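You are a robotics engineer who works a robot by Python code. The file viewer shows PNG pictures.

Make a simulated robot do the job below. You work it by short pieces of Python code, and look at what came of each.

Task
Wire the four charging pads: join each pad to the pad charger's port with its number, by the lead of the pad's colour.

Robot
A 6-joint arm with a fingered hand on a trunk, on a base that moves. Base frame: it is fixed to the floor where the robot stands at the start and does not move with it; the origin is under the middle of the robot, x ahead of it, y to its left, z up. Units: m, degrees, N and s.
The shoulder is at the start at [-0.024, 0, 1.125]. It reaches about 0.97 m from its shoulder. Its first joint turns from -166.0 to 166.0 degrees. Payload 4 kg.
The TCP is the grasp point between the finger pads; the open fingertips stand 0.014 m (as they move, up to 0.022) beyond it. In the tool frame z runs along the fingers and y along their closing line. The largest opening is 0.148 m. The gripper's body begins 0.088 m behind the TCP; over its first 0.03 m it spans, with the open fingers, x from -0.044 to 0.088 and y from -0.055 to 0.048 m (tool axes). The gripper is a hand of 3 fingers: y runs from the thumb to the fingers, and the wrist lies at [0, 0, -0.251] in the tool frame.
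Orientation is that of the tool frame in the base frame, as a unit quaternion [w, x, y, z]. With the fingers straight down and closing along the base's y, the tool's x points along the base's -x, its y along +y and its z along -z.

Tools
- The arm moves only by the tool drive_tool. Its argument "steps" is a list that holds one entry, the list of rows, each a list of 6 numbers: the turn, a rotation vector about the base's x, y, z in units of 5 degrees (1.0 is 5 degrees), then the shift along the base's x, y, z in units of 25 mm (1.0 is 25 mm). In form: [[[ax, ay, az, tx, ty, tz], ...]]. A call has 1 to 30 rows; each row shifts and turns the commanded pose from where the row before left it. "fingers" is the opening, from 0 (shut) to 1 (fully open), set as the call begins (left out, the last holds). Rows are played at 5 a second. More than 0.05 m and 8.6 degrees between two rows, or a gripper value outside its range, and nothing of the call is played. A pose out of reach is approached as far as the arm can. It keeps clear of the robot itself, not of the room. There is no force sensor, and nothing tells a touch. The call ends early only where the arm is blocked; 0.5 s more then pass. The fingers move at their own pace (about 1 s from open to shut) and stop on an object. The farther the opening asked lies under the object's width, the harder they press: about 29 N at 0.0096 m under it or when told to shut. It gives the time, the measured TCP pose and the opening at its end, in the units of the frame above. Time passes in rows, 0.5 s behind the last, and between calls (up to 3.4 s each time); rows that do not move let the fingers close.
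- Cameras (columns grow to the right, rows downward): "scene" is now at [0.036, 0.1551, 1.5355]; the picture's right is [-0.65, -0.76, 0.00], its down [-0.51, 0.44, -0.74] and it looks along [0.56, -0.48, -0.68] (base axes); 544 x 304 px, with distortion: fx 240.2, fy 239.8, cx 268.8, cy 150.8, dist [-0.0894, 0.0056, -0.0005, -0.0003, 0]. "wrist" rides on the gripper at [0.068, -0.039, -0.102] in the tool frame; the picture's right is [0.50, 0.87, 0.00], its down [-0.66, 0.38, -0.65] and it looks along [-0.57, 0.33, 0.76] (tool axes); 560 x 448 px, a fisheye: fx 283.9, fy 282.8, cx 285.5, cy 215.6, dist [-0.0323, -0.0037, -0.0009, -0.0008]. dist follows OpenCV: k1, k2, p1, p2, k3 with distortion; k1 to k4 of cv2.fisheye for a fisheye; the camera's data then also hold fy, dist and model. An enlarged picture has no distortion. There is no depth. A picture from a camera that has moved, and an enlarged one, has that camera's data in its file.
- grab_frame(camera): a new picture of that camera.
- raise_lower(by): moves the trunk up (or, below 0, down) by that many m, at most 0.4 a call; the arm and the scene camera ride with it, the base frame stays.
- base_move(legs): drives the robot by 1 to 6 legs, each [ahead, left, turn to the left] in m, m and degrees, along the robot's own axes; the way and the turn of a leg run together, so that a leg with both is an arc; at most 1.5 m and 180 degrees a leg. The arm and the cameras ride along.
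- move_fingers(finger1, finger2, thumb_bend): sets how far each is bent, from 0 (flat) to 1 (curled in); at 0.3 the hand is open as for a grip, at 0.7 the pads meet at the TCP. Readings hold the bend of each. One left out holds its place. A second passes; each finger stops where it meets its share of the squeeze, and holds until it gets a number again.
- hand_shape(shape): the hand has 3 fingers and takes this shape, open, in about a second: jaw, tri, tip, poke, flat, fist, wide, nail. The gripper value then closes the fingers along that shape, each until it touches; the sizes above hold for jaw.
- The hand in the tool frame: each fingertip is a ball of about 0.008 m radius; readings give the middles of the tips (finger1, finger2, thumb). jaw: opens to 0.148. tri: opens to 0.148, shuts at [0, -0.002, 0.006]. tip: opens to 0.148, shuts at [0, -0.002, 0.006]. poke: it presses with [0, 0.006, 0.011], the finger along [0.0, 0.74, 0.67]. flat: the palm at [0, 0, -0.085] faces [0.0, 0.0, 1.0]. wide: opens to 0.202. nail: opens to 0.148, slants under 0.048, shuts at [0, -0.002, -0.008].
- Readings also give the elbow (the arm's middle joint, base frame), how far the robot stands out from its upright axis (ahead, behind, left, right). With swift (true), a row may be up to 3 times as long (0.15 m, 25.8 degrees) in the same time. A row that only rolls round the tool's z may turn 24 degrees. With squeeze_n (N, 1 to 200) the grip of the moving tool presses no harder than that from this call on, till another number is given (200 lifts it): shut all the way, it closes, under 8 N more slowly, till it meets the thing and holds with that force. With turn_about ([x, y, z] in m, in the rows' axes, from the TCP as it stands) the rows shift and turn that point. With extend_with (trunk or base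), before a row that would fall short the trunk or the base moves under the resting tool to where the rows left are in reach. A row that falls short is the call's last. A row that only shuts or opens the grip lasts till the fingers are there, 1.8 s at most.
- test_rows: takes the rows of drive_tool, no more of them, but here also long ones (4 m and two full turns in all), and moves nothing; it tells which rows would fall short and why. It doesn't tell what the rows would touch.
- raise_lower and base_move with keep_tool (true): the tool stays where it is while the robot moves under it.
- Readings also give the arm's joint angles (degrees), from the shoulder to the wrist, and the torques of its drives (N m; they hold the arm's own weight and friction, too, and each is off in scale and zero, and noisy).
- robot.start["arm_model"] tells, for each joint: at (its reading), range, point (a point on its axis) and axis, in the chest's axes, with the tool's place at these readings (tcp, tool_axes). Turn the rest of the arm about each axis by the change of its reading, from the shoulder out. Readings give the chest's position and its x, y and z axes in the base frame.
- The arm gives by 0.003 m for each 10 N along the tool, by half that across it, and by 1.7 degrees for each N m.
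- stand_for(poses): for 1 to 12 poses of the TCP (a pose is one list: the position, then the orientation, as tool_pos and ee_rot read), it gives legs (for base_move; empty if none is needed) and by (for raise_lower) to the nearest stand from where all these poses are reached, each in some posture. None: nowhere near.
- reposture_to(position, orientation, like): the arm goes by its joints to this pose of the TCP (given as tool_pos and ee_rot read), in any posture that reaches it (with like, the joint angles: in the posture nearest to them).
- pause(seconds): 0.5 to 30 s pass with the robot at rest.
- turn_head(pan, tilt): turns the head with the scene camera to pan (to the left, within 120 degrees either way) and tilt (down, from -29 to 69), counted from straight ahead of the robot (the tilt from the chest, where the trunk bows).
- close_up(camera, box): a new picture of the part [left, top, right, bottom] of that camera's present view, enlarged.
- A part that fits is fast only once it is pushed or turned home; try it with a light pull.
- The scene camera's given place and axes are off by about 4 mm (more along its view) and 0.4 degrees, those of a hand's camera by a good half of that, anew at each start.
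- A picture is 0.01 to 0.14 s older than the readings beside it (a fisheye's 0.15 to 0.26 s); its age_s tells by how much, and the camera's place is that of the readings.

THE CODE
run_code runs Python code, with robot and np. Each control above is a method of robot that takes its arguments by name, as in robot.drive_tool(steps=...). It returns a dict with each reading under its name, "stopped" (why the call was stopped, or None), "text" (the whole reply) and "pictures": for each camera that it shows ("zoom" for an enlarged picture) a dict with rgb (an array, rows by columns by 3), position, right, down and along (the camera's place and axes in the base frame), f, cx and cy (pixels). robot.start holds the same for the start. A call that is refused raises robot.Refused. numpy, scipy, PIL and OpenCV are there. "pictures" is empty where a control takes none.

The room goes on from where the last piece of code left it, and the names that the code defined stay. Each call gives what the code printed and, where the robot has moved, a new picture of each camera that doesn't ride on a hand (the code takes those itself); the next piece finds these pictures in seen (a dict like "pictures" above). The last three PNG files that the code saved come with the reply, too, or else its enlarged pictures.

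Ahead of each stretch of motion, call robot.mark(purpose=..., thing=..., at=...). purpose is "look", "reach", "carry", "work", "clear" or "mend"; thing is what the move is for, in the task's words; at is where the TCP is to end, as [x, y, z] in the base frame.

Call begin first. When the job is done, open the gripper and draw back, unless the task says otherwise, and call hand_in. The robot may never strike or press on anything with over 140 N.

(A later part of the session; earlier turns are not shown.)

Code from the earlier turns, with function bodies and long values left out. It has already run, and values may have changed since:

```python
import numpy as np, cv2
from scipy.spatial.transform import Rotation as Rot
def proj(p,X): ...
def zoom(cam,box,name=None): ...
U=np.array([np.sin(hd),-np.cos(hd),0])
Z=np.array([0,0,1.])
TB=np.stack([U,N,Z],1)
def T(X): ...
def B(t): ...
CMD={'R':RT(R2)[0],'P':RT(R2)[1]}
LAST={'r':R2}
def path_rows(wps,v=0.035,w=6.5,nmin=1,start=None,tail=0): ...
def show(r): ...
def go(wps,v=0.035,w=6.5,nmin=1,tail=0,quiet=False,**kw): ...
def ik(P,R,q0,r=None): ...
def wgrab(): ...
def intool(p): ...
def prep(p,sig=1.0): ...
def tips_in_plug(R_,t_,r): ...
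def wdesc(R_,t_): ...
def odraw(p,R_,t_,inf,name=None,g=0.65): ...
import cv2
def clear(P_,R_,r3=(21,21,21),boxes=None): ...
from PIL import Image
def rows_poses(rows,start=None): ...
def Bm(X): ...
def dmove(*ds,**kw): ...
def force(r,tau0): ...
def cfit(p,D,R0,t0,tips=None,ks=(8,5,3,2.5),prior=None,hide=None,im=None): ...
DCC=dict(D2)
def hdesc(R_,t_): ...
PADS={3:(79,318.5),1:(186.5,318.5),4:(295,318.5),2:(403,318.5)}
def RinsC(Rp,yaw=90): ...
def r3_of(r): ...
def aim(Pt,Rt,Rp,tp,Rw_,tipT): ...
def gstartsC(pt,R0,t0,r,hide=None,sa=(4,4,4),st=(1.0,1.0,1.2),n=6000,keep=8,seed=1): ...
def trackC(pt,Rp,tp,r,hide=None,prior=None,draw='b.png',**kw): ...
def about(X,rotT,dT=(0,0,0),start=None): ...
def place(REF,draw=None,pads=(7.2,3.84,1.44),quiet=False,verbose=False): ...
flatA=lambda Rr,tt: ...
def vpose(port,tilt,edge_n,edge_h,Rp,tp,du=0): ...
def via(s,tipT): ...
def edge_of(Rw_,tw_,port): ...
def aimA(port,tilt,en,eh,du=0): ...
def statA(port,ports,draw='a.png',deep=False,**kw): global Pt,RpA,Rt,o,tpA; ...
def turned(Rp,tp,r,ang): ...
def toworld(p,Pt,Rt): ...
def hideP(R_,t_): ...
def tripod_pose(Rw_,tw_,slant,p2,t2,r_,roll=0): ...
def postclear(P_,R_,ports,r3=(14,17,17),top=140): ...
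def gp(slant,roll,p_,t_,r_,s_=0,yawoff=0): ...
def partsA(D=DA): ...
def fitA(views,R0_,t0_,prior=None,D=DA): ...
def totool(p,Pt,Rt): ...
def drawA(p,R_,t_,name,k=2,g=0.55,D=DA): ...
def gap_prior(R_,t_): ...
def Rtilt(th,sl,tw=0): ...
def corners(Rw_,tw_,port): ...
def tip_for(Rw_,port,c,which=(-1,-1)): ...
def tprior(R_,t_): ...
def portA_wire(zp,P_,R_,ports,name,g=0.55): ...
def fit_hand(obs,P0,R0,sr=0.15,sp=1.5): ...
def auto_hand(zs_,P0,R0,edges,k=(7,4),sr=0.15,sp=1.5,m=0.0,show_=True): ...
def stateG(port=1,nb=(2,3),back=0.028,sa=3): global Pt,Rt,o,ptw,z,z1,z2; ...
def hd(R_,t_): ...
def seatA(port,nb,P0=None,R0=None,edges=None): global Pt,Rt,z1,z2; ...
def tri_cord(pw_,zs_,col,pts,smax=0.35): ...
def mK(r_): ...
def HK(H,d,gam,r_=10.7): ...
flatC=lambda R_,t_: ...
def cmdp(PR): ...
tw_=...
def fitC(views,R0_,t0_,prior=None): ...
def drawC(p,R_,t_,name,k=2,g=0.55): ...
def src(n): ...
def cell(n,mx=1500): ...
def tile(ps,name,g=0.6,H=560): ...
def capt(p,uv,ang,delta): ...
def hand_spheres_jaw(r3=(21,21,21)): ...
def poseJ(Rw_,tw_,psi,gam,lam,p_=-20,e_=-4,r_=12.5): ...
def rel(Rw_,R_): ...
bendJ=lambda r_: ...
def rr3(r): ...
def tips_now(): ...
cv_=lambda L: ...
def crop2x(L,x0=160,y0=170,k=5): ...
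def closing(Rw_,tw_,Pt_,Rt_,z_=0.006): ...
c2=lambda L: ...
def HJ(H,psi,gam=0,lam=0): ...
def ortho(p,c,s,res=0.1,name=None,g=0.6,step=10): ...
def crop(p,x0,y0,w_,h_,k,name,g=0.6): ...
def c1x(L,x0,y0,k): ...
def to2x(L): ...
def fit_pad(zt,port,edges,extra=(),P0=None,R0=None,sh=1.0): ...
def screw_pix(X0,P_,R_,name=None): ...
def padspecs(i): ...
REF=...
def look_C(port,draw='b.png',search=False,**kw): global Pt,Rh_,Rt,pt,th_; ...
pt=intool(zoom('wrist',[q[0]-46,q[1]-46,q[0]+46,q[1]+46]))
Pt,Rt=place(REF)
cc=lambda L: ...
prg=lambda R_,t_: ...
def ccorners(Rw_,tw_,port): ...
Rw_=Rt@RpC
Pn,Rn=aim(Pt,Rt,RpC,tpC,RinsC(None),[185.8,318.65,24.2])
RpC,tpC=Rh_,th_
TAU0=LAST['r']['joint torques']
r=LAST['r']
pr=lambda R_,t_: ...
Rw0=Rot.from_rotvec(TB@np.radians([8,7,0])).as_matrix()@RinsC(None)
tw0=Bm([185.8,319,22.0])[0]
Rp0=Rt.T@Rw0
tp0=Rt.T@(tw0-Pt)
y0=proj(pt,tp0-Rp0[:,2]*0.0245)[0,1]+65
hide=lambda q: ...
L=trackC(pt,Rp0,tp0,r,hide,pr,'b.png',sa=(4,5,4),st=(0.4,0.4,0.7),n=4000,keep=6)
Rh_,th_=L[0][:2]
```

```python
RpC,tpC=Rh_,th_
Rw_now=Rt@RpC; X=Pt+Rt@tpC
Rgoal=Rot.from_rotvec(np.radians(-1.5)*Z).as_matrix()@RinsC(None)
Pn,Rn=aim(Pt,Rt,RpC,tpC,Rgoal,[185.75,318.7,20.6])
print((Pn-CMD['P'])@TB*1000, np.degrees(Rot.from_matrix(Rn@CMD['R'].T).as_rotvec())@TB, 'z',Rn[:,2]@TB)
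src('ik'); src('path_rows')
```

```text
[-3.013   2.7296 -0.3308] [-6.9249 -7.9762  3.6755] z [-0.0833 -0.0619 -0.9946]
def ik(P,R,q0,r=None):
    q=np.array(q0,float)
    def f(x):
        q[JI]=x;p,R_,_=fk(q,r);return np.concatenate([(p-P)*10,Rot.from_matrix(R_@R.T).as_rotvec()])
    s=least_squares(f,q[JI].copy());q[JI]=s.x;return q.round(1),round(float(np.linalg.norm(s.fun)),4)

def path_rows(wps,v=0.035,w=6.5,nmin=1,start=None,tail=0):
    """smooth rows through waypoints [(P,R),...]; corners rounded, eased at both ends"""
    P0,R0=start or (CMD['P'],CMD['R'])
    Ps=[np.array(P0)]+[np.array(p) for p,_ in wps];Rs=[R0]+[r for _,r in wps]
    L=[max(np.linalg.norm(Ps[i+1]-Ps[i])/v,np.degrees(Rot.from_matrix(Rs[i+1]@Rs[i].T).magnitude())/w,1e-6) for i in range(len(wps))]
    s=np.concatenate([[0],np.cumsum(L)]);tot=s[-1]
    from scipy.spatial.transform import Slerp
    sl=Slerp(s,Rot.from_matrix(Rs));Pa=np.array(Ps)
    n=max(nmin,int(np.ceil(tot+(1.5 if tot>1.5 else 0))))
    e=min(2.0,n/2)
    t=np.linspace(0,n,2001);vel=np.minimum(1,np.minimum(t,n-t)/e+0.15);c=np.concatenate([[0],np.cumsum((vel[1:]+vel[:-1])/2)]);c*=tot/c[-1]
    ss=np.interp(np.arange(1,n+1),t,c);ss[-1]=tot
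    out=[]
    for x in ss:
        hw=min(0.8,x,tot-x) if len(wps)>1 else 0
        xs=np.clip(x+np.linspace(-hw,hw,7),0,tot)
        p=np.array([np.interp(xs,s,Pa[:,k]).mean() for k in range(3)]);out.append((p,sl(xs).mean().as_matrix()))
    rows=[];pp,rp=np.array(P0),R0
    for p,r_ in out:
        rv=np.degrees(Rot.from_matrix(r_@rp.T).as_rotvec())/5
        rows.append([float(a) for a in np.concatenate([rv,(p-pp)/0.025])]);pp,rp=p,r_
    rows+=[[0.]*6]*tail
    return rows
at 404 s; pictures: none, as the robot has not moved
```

```python
def look_in(port,Rw0,tw0,sa=(4,5,4),st=(0.4,0.4,0.9),sh=1.0,draw='b.png'):
    """small plug with its tip in the mouth: fit with the tip tied to the slot"""
    global Pt,Rt,pt,Rh_,th_,Rw_,tw_
    r=LAST['r']; Pt,Rt=place(REF,quiet=True); Rp0=Rt.T@Rw0; tp0=Rt.T@(tw0-Pt)
    q=proj(intool(wgrab()),tp0-Rp0[:,2]*0.012)[0]; pt=intool(zoom('wrist',[q[0]-46,q[1]-46,q[0]+46,q[1]+46])); h0=T(tw0)[2]*1000; c=(PADS[port][0]+0.15,PADS[port][1])
    def pr(R_,t_):
        Rw=Rt@R_; tw=Pt+Rt@t_; X=T(tw-Rw[:,2]*max(0,(21.6-T(tw)[2]*1000))/2000)*1000
        return [(T(tw)[2]*1000-h0)/sh,(X[0]-c[0])/0.3,(X[1]-c[1])/0.3,np.degrees(Rw[:,1]@U)/5]
    y0=proj(pt,tp0-Rp0[:,2]*0.0245)[0,1]+65; hide=lambda q:q[:,1]>y0
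    L=trackC(pt,Rp0,tp0,r,hide,pr,draw,sa=sa,st=st,n=4000,keep=6); Rh_,th_=L[0][:2]; Rw_,tw_=Rt@Rh_,Pt+Rt@th_
    print('true-cmd',((Pt-CMD['P'])@TB*1000).round(2),wdesc(Rw_,tw_),'force',(force(r,TAU0)@TB).round(1),rr3(r)); print(tips_in_plug(Rh_,th_,r).round(1).tolist())
r=go([(Pn,Rn)],v=0.004,w=2.5,nmin=4,tail=2)
look_in(1,Rgoal,Bm([185.75,318.7,20.8])[0])
```

```text
t 409.5 tcp(T) [191.2347 321.7417  38.    ] err mm(T) [ 0.7418  0.3404 -1.6228] rot err [-0.1969 -0.2859 -0.1843] stopped None
 bend [0.66, 0.69, 0.7] tips [[0.0121, 0.0064, 0.0066], [-0.0082, 0.005, 0.0056], [-0.0007, -0.0077, 0.0063]] 
 q [-2.1, 68.1, 0.0, 36.2, 4.7, 71.8, 23.7] tau [1.51, -26.03, 0.36, -7.02, -0.12, -0.42, -0.06]
   tool tip [ 2.34 -0.13 20.92] axis tilt x 1.12 y 9.16 normal az 72.2 35 135
   tool tip [ 2.35 -0.15 20.91] axis tilt x 1.32 y 9.14 normal az 72.4 34 131
   tool tip [ 2.31 -0.22 20.86] axis tilt x 0.98 y 9.07 normal az 74.0 33 138
true-cmd [-1.11 -0.55  0.79] tip [185.57 320.23  19.71] axis [-0.032  0.086 -0.996] (yaw 110.2) top [0.103 0.991 0.082] force [ 1.5 -0.3  0.4] [13.7  9.6  7.7]
[[6.9, 11.3, -12.9], [-12.0, 4.1, -14.5], [-1.1, -5.7, -15.7]]
at 416 s; pictures: scene, b.png
```

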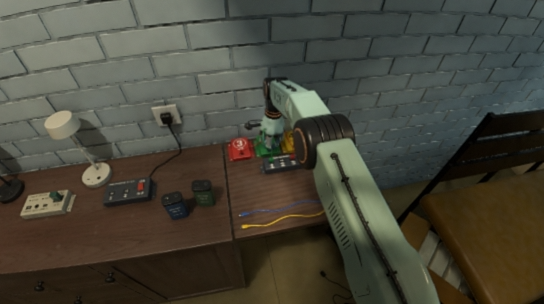

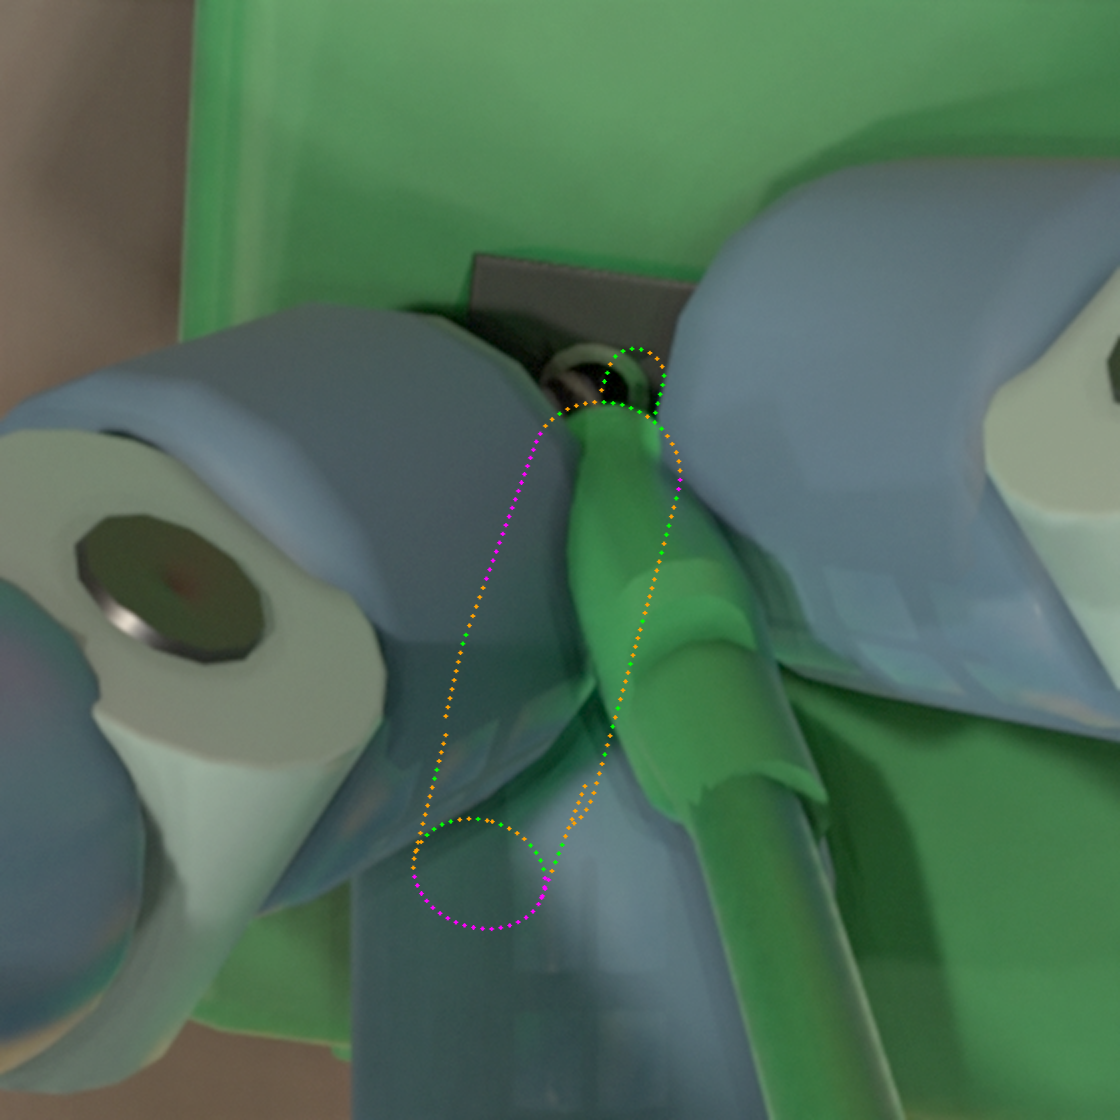

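```python
r=LAST['r']
Rw0=Rot.from_rotvec(TB@np.radians([-16,2,0])).as_matrix()@RinsC(None); tw0=Bm([185.8,317.7,22.2])[0]
Rp0=Rt.T@Rw0; tp0=Rt.T@(tw0-Pt)
pr=lambda R_,t_:[((T(Pt+Rt@t_)[2]*1000)-22.2)/0.7,np.degrees((Rt@R_[:,1])@U)/8]
y0=proj(pt,tp0-Rp0[:,2]*0.0245)[0,1]+65; hide=lambda q:q[:,1]>y0
L=trackC(pt,Rp0,tp0,r,hide,pr,'b.png',sa=(4,5,6),st=(0.6,0.6,0.7),n=5000,keep=6); Rh_,th_=L[0][:2]
print(wdesc(Rt@Rh_,Pt+Rt@th_)); print(tips_in_plug(Rh_,th_,r).round(1).tolist()); print(ccorners(Rt@Rh_,Pt+Rt@th_,1))
q=proj(intool(wgrab()),th_-Rh_[:,2]*0.002)[0]; z=zoom('wrist',[q[0]-14,q[1]-14,q[0]+14,q[1]+14]); Image.fromarray(cv2.resize((255*(z['rgb']/255.)**0.5).astype(np.uint8),None,fx=1.5,fy=1.5,interpolation=cv2.INTER_CUBIC)).save('c.png')
w=wgrab(); Image.fromarray(w['rgb']).resize((1120,896),Image.LANCZOS).save('a.png')
```

```text
tool tip [ 2.92 -3.33 18.92] axis tilt x -4.71 y -13.20 normal az 58.1 51 122
   tool tip [ 3.11 -3.22 18.7 ] axis tilt x -4.64 y -12.76 normal az 58.7 42 121
   tool tip [ 3.04 -3.18 18.83] axis tilt x -4.60 y -12.86 normal az 59.2 42 121
tip [183.95 317.66  22.02] axis [-0.088 -0.308 -0.947] (yaw -106.0) top [-0.167  0.942 -0.291]
[[3.4, 9.8, -14.9], [-13.1, -2.0, -13.9], [-0.2, -8.5, -11.0]]
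{'L': array([-5.78, -1.58, -0.03]), 'R': array([ 2.18, -0.5 , -1.12])}
at 420 s; pictures: b.png, c.png, a.png
```

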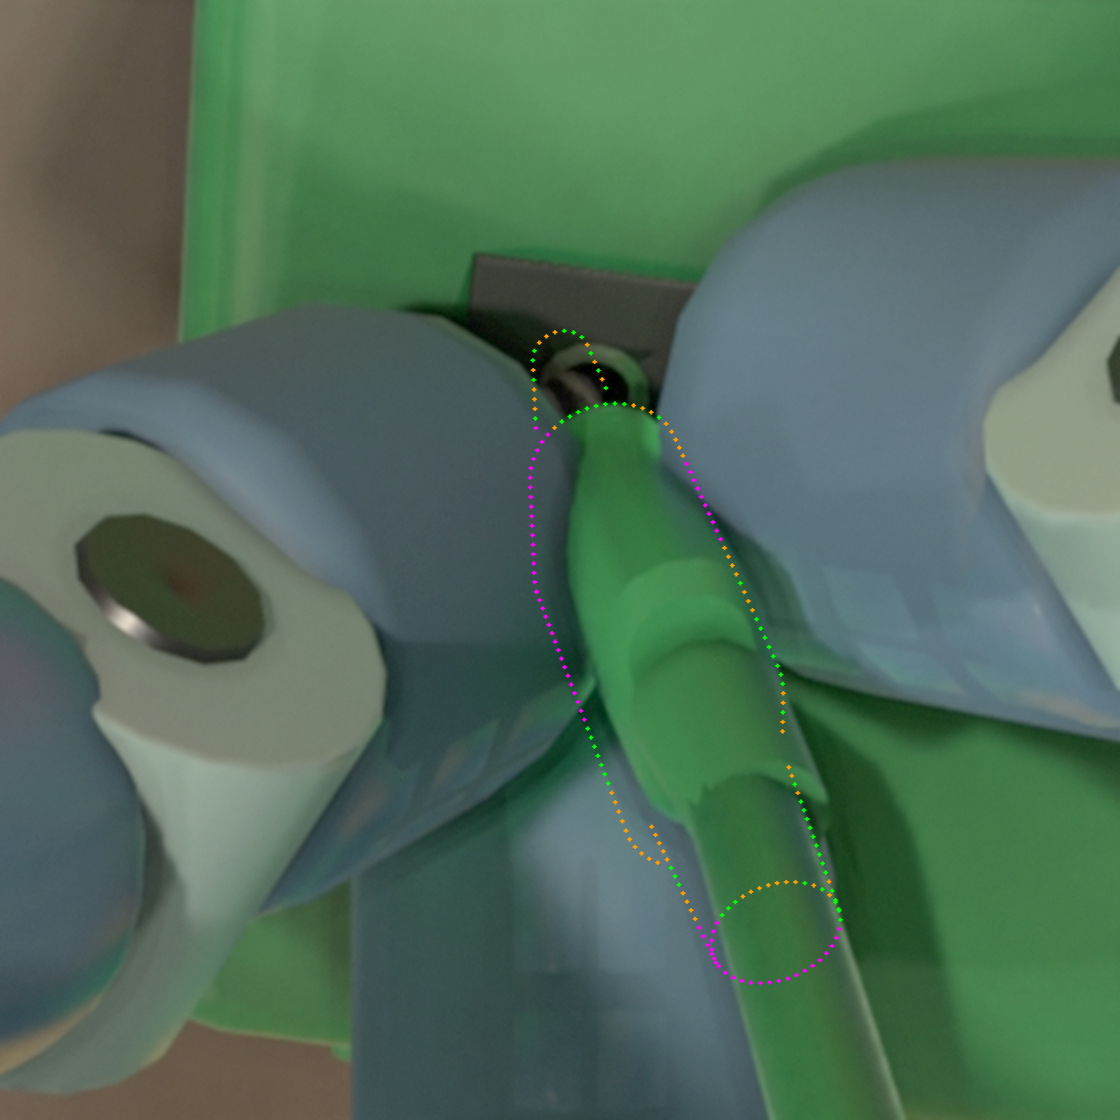

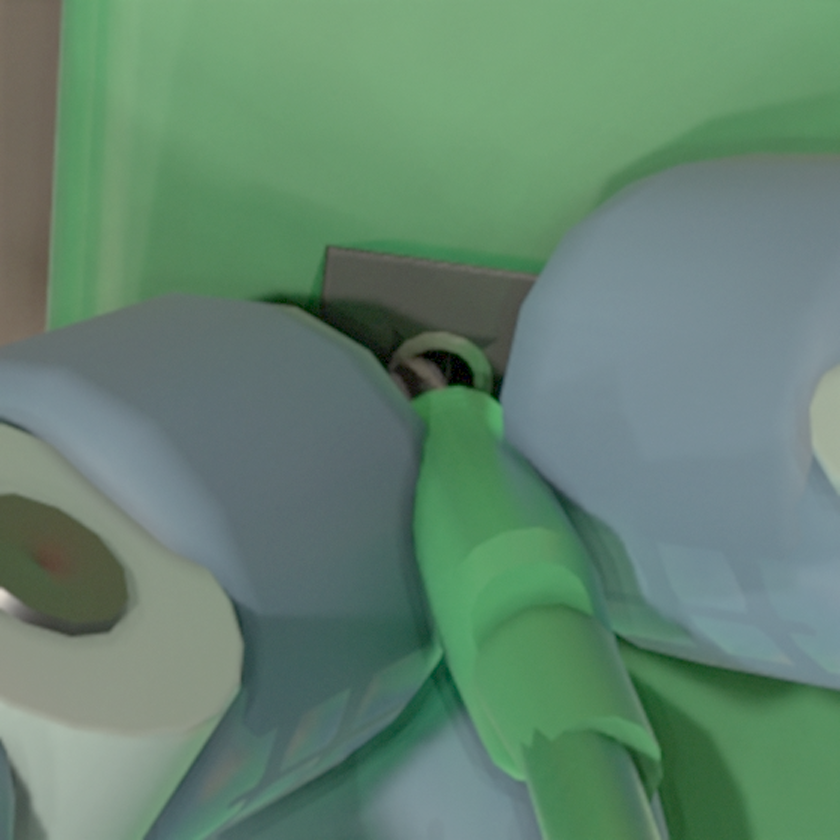

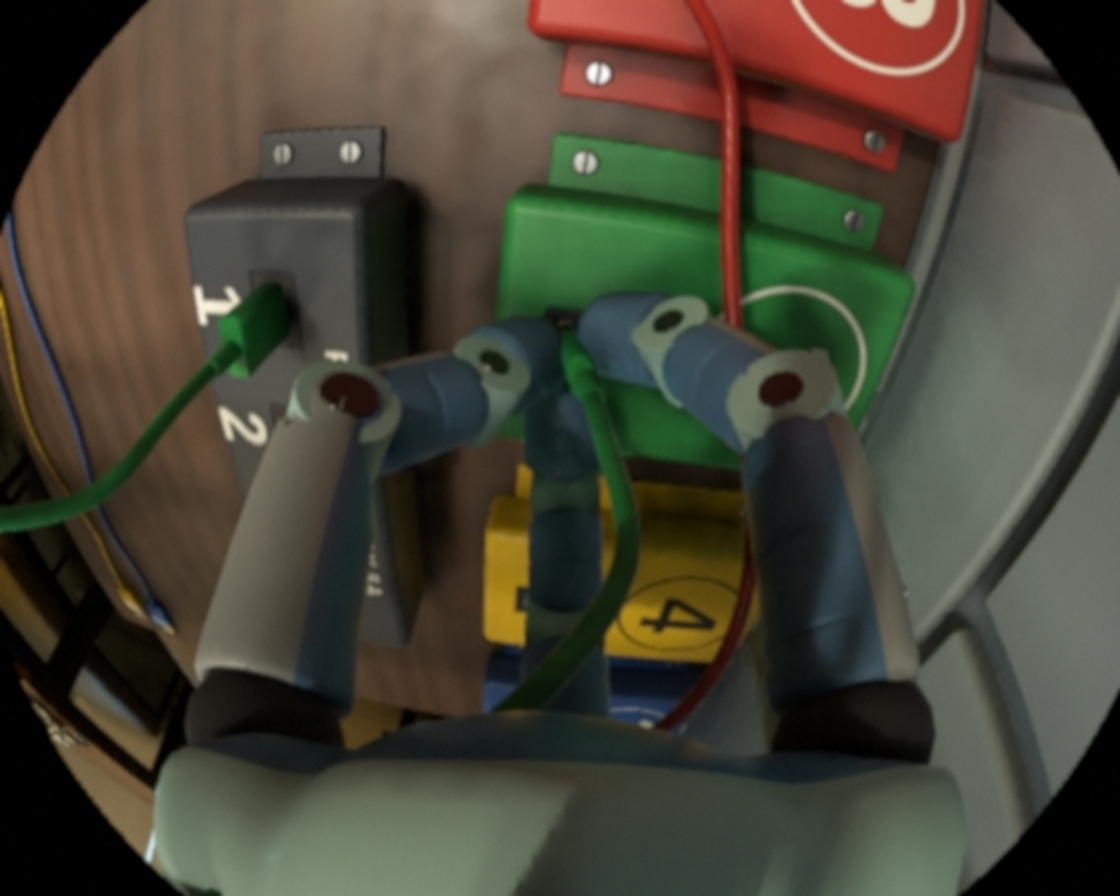

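```python
r=LAST['r']; Pt,Rt=place(REF,quiet=True)
Rw0=Rot.from_rotvec(TB@np.radians([-17,-5,0])).as_matrix()@RinsC(None); tw0=Bm([185.8,317.7,22.2])[0]
Rp0=Rt.T@Rw0; tp0=Rt.T@(tw0-Pt)
q=proj(intool(wgrab()),tp0-Rp0[:,2]*0.012)[0]; pt=intool(zoom('wrist',[q[0]-46,q[1]-46,q[0]+46,q[1]+46]))
pr=lambda R_,t_:[((T(Pt+Rt@t_)[2]*1000)-22.0)/0.7,np.degrees((Rt@R_[:,1])@U)/8]
y0=proj(pt,tp0-Rp0[:,2]*0.0245)[0,1]+65; hide=lambda q:q[:,1]>y0
L=trackC(pt,Rp0,tp0,r,hide,pr,'b.png',sa=(3,3,6),st=(0.5,0.5,0.7),n=5000,keep=6); Rh_,th_=L[0][:2]
print(wdesc(Rt@Rh_,Pt+Rt@th_)); print(tips_in_plug(Rh_,th_,r).round(1).tolist()); print(ccorners(Rt@Rh_,Pt+Rt@th_,1))
print([ (T(Pt+Rt@np.array(x))*1000).round(1) for x in r['fingertips']])
```

```text
tool tip [ 1.76 -1.6  18.43] axis tilt x -15.55 y -3.50 normal az 46.5 76 127
   tool tip [ 2.19 -0.82 18.84] axis tilt x -14.55 y -2.28 normal az 54.6 51 126
   tool tip [ 2.17 -0.81 18.88] axis tilt x -14.55 y -2.30 normal az 54.6 51 127
tip [185.79 318.71  22.33] axis [ 0.148 -0.226 -0.963] (yaw -56.8) top [-0.357  0.896 -0.266]
[[-0.2, 9.8, -14.6], [-13.5, -5.0, -10.1], [0.8, -8.8, -10.6]]
{'L': array([-3.7 , -1.55, -0.48]), 'R': array([ 3.79,  1.56, -0.06])}
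[array([180.3, 330.9,  33.8]), array([198.5, 321.7,  34. ]), array([186.6, 313. ,  34.8])]
at 429 s; pictures: b.png
```

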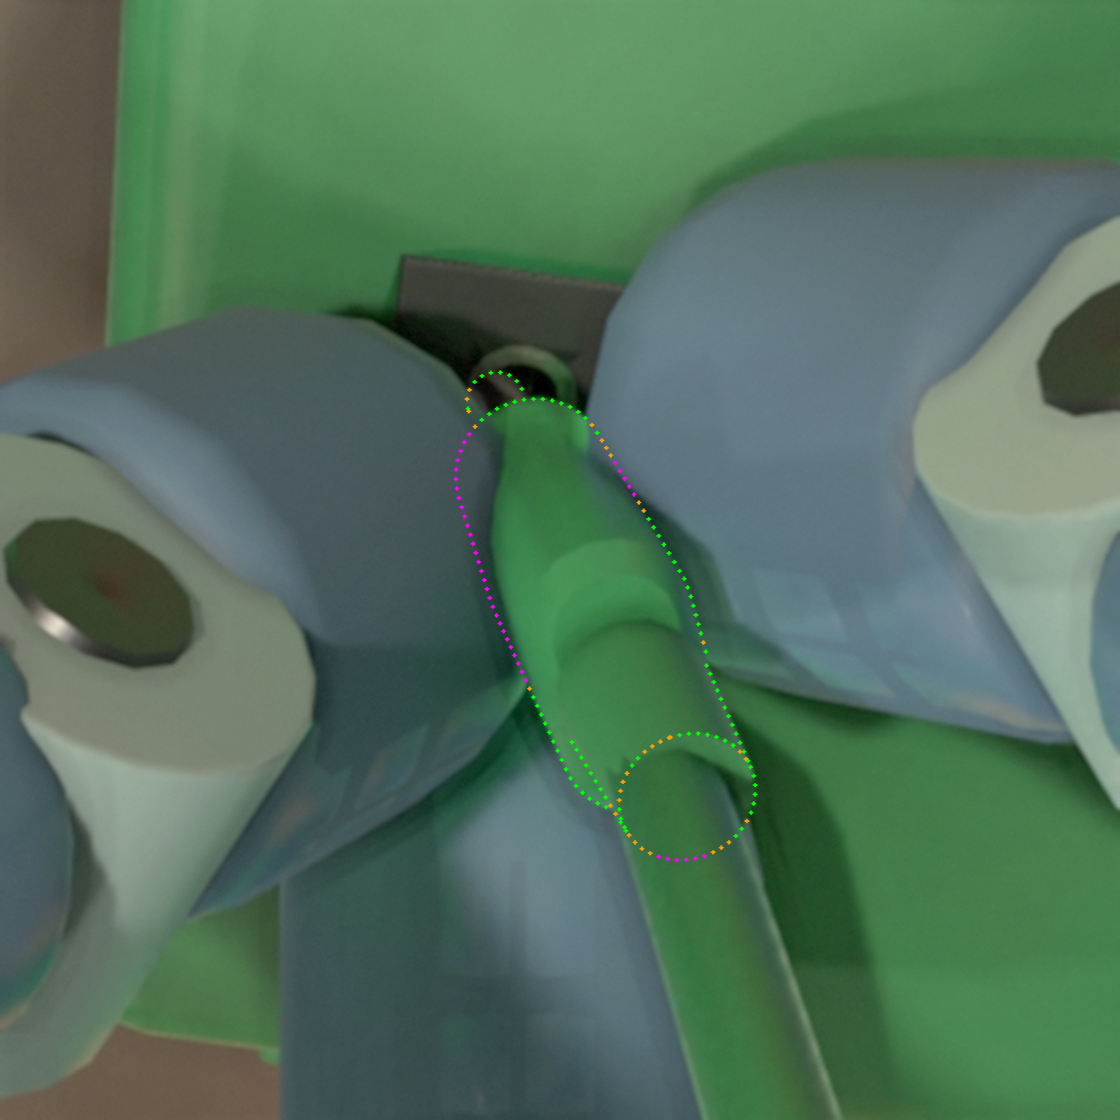

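```python
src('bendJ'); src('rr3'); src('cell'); print(bendJ(10),bendJ(8),bendJ(12))
print(LAST['r']['text'])
import inspect
n=0
try:
    while True:
        n+=1
        if n>400: break
except: pass
```

```text
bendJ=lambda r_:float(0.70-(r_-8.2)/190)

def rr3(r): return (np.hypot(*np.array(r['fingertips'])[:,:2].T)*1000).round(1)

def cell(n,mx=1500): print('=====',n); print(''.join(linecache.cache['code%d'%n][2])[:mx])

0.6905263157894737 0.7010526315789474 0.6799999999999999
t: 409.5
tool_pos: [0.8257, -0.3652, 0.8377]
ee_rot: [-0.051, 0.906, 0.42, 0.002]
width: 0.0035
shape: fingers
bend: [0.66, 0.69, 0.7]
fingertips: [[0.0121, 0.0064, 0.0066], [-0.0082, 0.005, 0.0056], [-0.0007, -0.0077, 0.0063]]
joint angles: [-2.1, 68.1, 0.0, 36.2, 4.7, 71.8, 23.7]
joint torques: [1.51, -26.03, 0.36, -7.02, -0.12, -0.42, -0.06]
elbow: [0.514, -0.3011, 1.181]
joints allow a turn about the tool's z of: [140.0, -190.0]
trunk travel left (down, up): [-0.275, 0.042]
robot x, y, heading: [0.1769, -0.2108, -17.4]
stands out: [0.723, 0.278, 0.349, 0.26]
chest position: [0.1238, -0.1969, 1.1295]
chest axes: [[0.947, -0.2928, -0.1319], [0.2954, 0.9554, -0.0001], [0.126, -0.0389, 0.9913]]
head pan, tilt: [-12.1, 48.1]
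at 429 s; pictures: none, as the robot has not moved
```

```python
import linecache,re
ks=sorted(int(k[4:]) for k in linecache.cache if re.fullmatch(r'code\d+',k)); print(ks[0],ks[-1])
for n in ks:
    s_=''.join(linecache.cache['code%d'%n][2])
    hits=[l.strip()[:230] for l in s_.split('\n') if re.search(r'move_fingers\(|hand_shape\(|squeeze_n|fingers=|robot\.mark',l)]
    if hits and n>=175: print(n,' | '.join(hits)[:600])
```

```text
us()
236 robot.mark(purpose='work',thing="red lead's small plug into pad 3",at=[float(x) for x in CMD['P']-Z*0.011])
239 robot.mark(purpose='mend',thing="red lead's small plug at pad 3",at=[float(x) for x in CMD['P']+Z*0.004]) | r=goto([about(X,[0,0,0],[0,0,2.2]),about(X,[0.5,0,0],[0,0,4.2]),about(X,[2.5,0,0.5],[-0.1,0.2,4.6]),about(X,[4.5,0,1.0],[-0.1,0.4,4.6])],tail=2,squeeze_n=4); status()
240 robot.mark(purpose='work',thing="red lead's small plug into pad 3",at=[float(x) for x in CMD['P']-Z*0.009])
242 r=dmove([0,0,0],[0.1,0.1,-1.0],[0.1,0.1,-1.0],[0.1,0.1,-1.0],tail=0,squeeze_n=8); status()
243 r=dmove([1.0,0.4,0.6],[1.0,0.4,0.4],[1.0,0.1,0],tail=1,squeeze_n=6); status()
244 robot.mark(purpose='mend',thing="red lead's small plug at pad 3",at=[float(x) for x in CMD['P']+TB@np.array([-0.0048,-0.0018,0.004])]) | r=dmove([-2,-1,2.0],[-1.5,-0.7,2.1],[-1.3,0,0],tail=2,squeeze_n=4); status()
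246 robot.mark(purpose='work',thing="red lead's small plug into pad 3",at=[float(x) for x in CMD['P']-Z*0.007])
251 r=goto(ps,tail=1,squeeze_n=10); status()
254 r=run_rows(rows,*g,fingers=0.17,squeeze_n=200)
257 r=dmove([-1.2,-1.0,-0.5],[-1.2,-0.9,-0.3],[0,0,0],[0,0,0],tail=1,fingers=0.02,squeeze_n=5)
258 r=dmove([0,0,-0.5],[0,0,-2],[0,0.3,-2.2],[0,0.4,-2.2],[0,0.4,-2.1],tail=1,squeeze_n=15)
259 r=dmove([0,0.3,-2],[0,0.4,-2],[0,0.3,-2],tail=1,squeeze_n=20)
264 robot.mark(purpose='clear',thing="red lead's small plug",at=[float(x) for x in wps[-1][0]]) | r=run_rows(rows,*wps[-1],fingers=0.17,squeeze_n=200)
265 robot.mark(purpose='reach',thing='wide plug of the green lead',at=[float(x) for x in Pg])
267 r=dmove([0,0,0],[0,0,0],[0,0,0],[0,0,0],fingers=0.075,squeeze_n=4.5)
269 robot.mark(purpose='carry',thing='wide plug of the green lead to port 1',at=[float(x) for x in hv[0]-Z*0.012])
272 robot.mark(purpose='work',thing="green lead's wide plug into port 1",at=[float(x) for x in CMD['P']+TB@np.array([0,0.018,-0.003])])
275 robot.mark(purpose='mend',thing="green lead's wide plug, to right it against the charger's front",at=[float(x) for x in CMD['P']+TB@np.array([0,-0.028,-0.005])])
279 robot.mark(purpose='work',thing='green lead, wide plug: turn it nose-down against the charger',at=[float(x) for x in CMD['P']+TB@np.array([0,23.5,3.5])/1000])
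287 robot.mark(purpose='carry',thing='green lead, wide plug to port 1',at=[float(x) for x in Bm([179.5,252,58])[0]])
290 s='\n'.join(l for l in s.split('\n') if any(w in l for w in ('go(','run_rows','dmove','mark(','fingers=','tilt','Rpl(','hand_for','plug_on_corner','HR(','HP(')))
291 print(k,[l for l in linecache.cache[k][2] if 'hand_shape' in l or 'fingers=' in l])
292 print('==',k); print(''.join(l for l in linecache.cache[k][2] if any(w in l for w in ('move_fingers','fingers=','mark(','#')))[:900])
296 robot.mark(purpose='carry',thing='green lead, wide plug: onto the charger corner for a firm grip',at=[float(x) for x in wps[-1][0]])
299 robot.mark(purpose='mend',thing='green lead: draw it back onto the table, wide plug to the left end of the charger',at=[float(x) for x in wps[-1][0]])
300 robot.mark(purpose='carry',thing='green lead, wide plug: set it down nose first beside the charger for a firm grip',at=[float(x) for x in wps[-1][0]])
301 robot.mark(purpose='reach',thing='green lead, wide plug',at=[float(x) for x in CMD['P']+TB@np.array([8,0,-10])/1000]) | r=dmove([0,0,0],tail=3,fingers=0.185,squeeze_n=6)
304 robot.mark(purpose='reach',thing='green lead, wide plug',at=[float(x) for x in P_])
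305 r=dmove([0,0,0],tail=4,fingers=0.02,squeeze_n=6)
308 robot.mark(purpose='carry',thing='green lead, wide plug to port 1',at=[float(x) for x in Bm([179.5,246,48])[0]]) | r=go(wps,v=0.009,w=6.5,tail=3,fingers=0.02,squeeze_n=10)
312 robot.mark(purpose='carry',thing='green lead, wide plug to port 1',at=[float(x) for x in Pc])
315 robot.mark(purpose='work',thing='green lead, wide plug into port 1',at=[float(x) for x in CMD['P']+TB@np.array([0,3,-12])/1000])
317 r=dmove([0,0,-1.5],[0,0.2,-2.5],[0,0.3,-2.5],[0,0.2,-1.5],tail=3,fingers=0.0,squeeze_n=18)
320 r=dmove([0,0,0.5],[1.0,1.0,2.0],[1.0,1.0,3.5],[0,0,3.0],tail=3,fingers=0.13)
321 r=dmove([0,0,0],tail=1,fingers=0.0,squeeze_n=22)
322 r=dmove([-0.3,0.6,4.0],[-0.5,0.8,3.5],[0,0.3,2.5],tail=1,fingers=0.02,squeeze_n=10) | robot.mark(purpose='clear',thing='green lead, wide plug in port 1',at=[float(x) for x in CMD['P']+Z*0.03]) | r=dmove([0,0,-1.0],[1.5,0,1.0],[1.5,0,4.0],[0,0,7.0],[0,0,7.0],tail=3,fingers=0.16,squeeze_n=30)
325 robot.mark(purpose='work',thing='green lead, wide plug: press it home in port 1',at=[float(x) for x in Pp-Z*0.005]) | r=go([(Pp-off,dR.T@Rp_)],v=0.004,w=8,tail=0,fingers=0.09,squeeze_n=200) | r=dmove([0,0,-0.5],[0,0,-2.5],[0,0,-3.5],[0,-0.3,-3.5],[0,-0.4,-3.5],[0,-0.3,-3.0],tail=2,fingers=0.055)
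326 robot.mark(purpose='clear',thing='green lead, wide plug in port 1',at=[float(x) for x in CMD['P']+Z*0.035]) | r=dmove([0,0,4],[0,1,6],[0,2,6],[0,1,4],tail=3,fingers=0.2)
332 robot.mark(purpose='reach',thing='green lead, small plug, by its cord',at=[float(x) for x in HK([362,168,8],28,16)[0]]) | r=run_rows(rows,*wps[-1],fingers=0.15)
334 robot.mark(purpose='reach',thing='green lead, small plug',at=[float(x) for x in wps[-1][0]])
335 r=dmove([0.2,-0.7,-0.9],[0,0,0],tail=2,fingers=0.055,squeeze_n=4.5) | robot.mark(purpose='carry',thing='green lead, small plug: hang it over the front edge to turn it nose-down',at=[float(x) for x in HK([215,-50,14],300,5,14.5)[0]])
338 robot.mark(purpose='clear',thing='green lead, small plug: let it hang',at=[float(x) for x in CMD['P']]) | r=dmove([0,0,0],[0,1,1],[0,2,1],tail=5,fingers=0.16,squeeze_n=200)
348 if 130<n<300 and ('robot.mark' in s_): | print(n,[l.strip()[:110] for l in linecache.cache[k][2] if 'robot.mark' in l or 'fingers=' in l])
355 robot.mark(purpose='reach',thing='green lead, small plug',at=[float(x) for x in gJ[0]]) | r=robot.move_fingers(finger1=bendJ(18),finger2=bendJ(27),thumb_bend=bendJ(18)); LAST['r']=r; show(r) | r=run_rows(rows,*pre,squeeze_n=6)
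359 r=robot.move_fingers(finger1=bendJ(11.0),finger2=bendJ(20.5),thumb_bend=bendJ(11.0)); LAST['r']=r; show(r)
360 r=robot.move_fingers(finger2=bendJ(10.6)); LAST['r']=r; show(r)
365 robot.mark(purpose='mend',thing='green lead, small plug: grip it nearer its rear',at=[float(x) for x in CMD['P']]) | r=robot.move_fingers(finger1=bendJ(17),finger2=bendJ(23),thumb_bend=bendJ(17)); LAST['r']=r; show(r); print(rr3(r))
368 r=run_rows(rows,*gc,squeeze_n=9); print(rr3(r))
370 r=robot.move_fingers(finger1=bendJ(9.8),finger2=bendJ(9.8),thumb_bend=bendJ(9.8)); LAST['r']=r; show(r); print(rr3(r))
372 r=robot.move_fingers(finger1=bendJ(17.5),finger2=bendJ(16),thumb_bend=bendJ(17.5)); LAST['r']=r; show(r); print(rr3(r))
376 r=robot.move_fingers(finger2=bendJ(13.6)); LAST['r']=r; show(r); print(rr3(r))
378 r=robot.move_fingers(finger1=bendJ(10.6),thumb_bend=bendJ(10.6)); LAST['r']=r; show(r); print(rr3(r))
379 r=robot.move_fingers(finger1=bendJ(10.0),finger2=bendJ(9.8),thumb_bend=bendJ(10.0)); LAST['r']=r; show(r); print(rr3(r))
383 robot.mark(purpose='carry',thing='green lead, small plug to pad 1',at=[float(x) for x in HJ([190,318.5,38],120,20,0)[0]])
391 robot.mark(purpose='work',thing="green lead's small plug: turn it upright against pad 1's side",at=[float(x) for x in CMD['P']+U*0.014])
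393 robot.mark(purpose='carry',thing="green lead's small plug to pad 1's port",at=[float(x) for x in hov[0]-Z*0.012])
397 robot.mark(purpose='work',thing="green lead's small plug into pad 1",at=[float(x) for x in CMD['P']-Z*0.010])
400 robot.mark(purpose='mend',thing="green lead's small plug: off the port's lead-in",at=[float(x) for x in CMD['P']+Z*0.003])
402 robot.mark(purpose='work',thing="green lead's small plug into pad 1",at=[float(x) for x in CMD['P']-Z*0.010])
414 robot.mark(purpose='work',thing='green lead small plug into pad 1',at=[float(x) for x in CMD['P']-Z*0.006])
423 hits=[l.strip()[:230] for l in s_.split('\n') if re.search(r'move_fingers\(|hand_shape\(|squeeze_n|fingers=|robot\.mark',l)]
at 429 s; pictures: none, as the robot has not moved
```

```python
RpC,tpC=Rh_,th_; Rw_,tw_=Rt@Rh_,Pt+Rt@th_
def quick(Rw0,tw0,port,sa=(4,4,6),st=(0.6,0.6,0.8),h0=None,sh=0.8,full=False):
    """two pictures only; hand pose from the readings and the last calibration"""
    global Pt,Rt,pt,Rh_,th_,Rw_,tw_
    r=LAST['r']; Pt,Rt=place(REF,quiet=True); Rp0=Rt.T@Rw0; tp0=Rt.T@(tw0-Pt)
    q=proj(intool(wgrab()),tp0-Rp0[:,2]*0.012)[0]; pt=intool(zoom('wrist',[q[0]-46,q[1]-46,q[0]+46,q[1]+46])); refit(Rw0,tw0,port,sa,st,h0,sh)
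def refit(Rw0,tw0,port,sa=(4,4,6),st=(0.6,0.6,0.8),h0=None,sh=0.8):
    global Rh_,th_,Rw_,tw_
    r=LAST['r']; h0=T(tw0)[2]*1000 if h0 is None else h0; im=prep(pt); L=[]
    pr=lambda R_,t_:[((T(Pt+Rt@t_)[2]*1000)-h0)/sh,np.degrees((Rt@R_[:,1])@U)/15]
    for a,b in ((0,0),(9,0),(-9,0),(0,9),(0,-9),(9,9),(-9,9),(9,-9),(-9,-9)):
        Rp0=Rt.T@Rot.from_rotvec(TB@np.radians([a,b,0])).as_matrix()@Rw0; tp0=Rt.T@(tw0-Pt)
        y0=proj(pt,tp0-Rp0[:,2]*0.0245)[0,1]+65; hide=lambda q,y0=y0:q[:,1]>y0
        for R1,t1 in gstartsC(pt,Rp0,tp0,r,hide,sa=sa,st=st,n=2000,keep=3):
            try: L.append(cfit(pt,DCC,R1,t1,r['fingertips'],ks=(4,2.5,2.5),prior=pr,hide=hide,im=im))
            except Exception as e: pass
    L.sort(key=lambda x:-(x[2]['score']-0.3*x[2]['nvis']))
    for R_,t_,ob in L[:3]: print('  ',hdesc(R_,t_),round(ob['score']),ob['nvis'])
    odraw(pt,*L[0],'b.png'); Rh_,th_=L[0][:2]; Rw_,tw_=Rt@Rh_,Pt+Rt@th_
    print('true-cmd',((Pt-CMD['P'])@TB*1000).round(2),wdesc(Rw_,tw_),'force',(force(r,TAU0)@TB).round(1),rr3(r)); print(tips_in_plug(Rh_,th_,r).round(1).tolist(),ccorners(Rw_,tw_,port))
TAU0=LAST['r']['joint torques']
robot.mark(purpose='mend',thing="green lead's small plug: square it in the fingers at pad 1's port",at=[float(x) for x in CMD['P']])
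r=robot.move_fingers(finger1=bendJ(6.0),thumb_bend=bendJ(8.5)); LAST['r']=r; show(r); print(rr3(r))
quick(Rot.from_rotvec(TB@np.radians([-5,-4,8])).as_matrix()@RinsC(None),Bm([185.8,318.7,22.0])[0],1)
```

```text
t 430.6 tcp(T) [191.2932 321.5505  38.3   ] err mm(T) [ 0.8002  0.1492 -1.3228] rot err [-0.1969 -0.2859 -0.1843] stopped None
 bend [0.7, 0.68, 0.69] tips [[0.0047, 0.0079, 0.0045], [-0.0103, 0.0063, 0.0068], [-0.0004, -0.01, 0.0064]] 
 q [-2.1, 67.9, 0.0, 36.5, 4.7, 71.7, 23.6] tau [1.7, -27.31, 0.37, -6.54, -0.07, -0.39, -0.08]
[ 9.2 12.1 10. ]
   tool tip [ 2.9  -1.46 18.78] axis tilt x 5.43 y -4.54 normal az 65.2 47 97
   tool tip [ 2.74 -1.31 18.77] axis tilt x 5.30 y -4.31 normal az 65.3 44 96
   tool tip [ 1.88 -1.55 18.58] axis tilt x 0.87 y 12.81 normal az 64.7 53 144
true-cmd [-1.15 -0.47  0.73] tip [184.69 319.52  21.93] axis [-0.193 -0.1   -0.976] (yaw -152.7) top [-0.033  0.995 -0.095] force [-0.2 -0.2 -0.1] [ 9.2 12.1 10. ]
[[-0.5, 8.8, -14.7], [-13.7, 1.1, -13.7], [2.0, -9.5, -11.9]] {'L': array([-5.04,  0.77,  0.12]), 'R': array([ 2.92,  0.88, -1.47])}
at 437 s; pictures: scene, b.png
```

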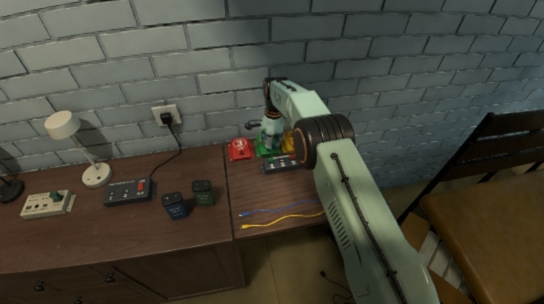

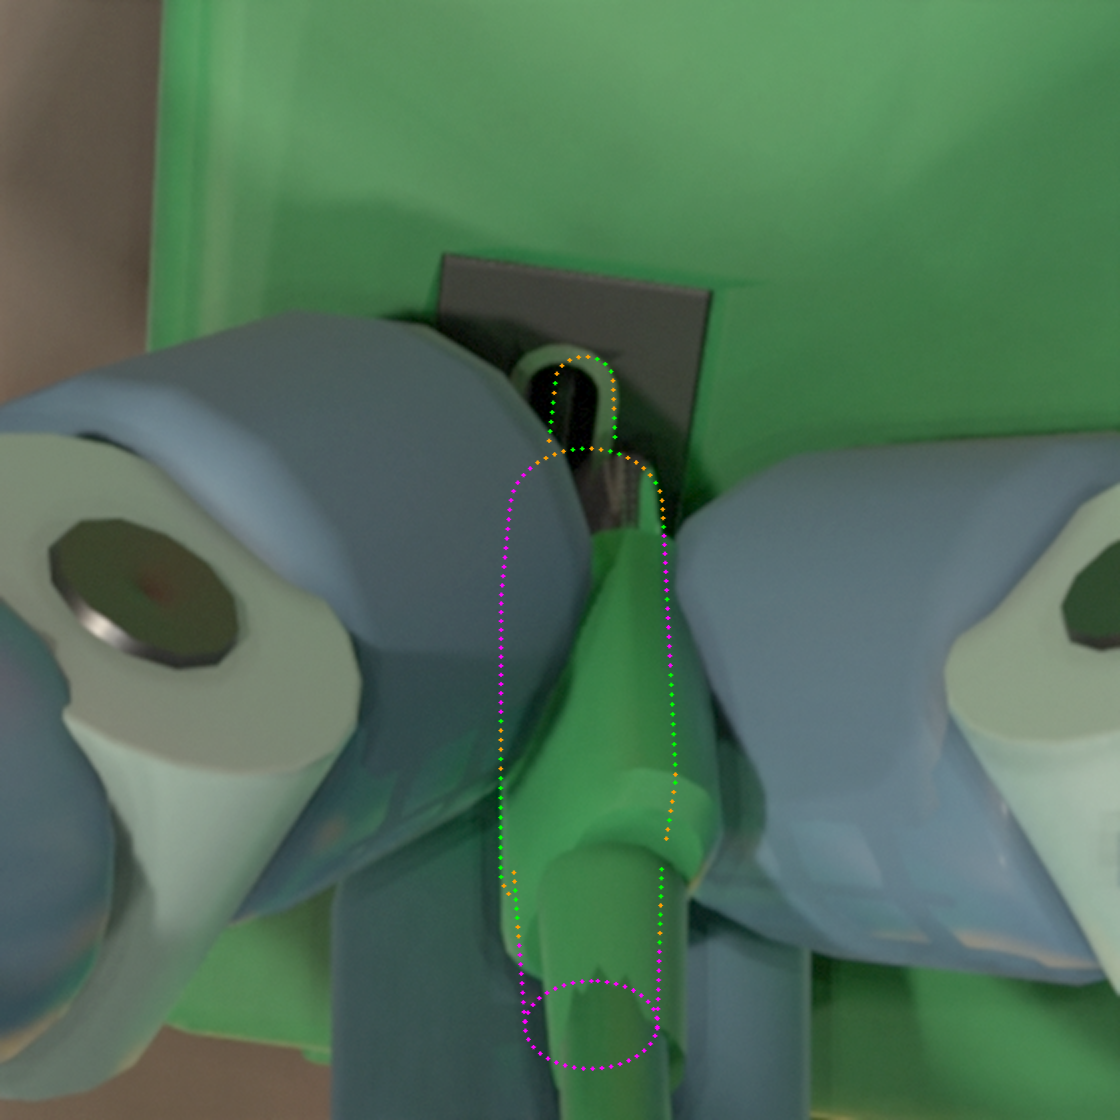

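```python
refit(Rot.from_rotvec(TB@np.radians([0,8,0])).as_matrix()@Rot.from_rotvec(np.radians(-25)*Z).as_matrix()@RinsC(None),Bm([189.5,320.3,22.8])[0],1,sa=(4,4,8),st=(1,1,0.8))
```

```text
tool tip [ 0.04  1.14 17.31] axis tilt x 0.24 y -1.75 normal az 86.3 80 135
   tool tip [ 0.07  1.13 17.26] axis tilt x 0.23 y -1.75 normal az 86.2 79 133
   tool tip [ 0.01  1.16 17.34] axis tilt x 0.24 y -1.76 normal az 86.3 79 135
true-cmd [-1.15 -0.47  0.73] tip [188.45 320.87  23.02] axis [-0.091 -0.091 -0.992] (yaw -135.0) top [ 0.328  0.938 -0.117] force [-0.2 -0.2 -0.1] [ 9.2 12.1 10. ]
[[4.3, 6.7, -13.0], [-10.6, 4.2, -10.7], [0.4, -11.5, -10.6]] {'L': array([-1.12,  3.54,  0.65]), 'R': array([6.51, 0.81, 0.2 ])}
at 437 s; pictures: b.png
```

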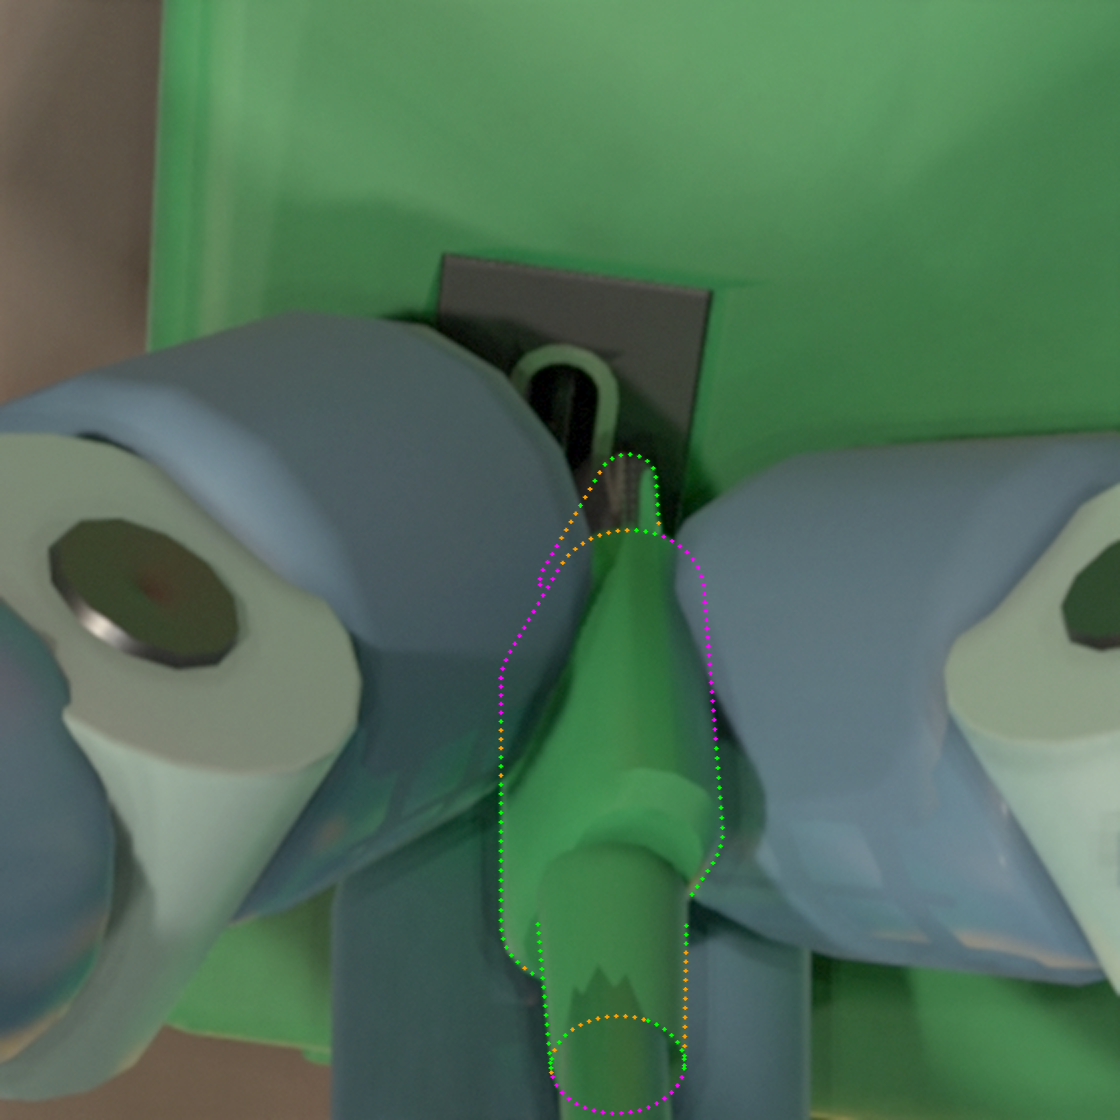

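```python
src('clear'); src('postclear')
RpC,tpC=Rh_,th_
Pn,Rn=aim(Pt,Rt,RpC,tpC,RinsC(None),[185.75,318.7,26.0])
print((Pn-CMD['P'])@TB*1000, np.degrees(Rot.from_matrix(Rn@CMD['R'].T).as_rotvec())@TB, 'z',Rn[:,2]@TB,ik(Pn,Rn,r['joint angles']))
X=Pt+Rt@tpC
wps=[about(X,[0,0,0],[-0.3,-0.2,2.5]),(Pn,Rn)]
for P_,R_ in rows_poses(path_rows(wps,v=0.003,w=4.0)): print((T(P_+R_@tpC)*1000).round(1),clear(P_,R_,r3_of(r)))
```

```text
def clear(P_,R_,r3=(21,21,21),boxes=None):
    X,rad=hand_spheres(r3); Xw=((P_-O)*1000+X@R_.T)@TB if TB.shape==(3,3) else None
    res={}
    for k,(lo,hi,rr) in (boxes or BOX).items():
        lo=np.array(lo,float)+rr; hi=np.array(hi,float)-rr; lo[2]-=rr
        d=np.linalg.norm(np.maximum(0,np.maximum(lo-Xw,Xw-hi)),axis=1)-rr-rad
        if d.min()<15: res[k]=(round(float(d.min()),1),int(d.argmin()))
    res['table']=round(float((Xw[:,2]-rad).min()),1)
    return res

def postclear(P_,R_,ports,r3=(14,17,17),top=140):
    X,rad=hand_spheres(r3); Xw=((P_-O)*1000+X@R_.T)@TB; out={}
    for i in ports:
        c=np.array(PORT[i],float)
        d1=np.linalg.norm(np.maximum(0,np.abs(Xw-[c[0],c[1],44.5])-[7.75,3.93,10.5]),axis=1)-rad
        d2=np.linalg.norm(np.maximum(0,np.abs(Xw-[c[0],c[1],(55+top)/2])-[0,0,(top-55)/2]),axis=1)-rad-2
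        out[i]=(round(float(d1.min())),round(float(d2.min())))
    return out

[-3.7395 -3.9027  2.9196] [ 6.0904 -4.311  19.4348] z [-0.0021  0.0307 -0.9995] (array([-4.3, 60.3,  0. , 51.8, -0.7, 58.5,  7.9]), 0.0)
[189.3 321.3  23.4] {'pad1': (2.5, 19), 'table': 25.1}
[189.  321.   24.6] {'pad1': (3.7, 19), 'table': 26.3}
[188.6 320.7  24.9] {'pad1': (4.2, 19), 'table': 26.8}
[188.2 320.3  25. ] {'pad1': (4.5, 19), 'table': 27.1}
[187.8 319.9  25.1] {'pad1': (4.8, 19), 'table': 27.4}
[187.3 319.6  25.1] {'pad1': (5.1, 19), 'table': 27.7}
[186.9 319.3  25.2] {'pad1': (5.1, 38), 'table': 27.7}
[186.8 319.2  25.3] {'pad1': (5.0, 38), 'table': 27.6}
at 437 s; pictures: none, as the robot has not moved
```

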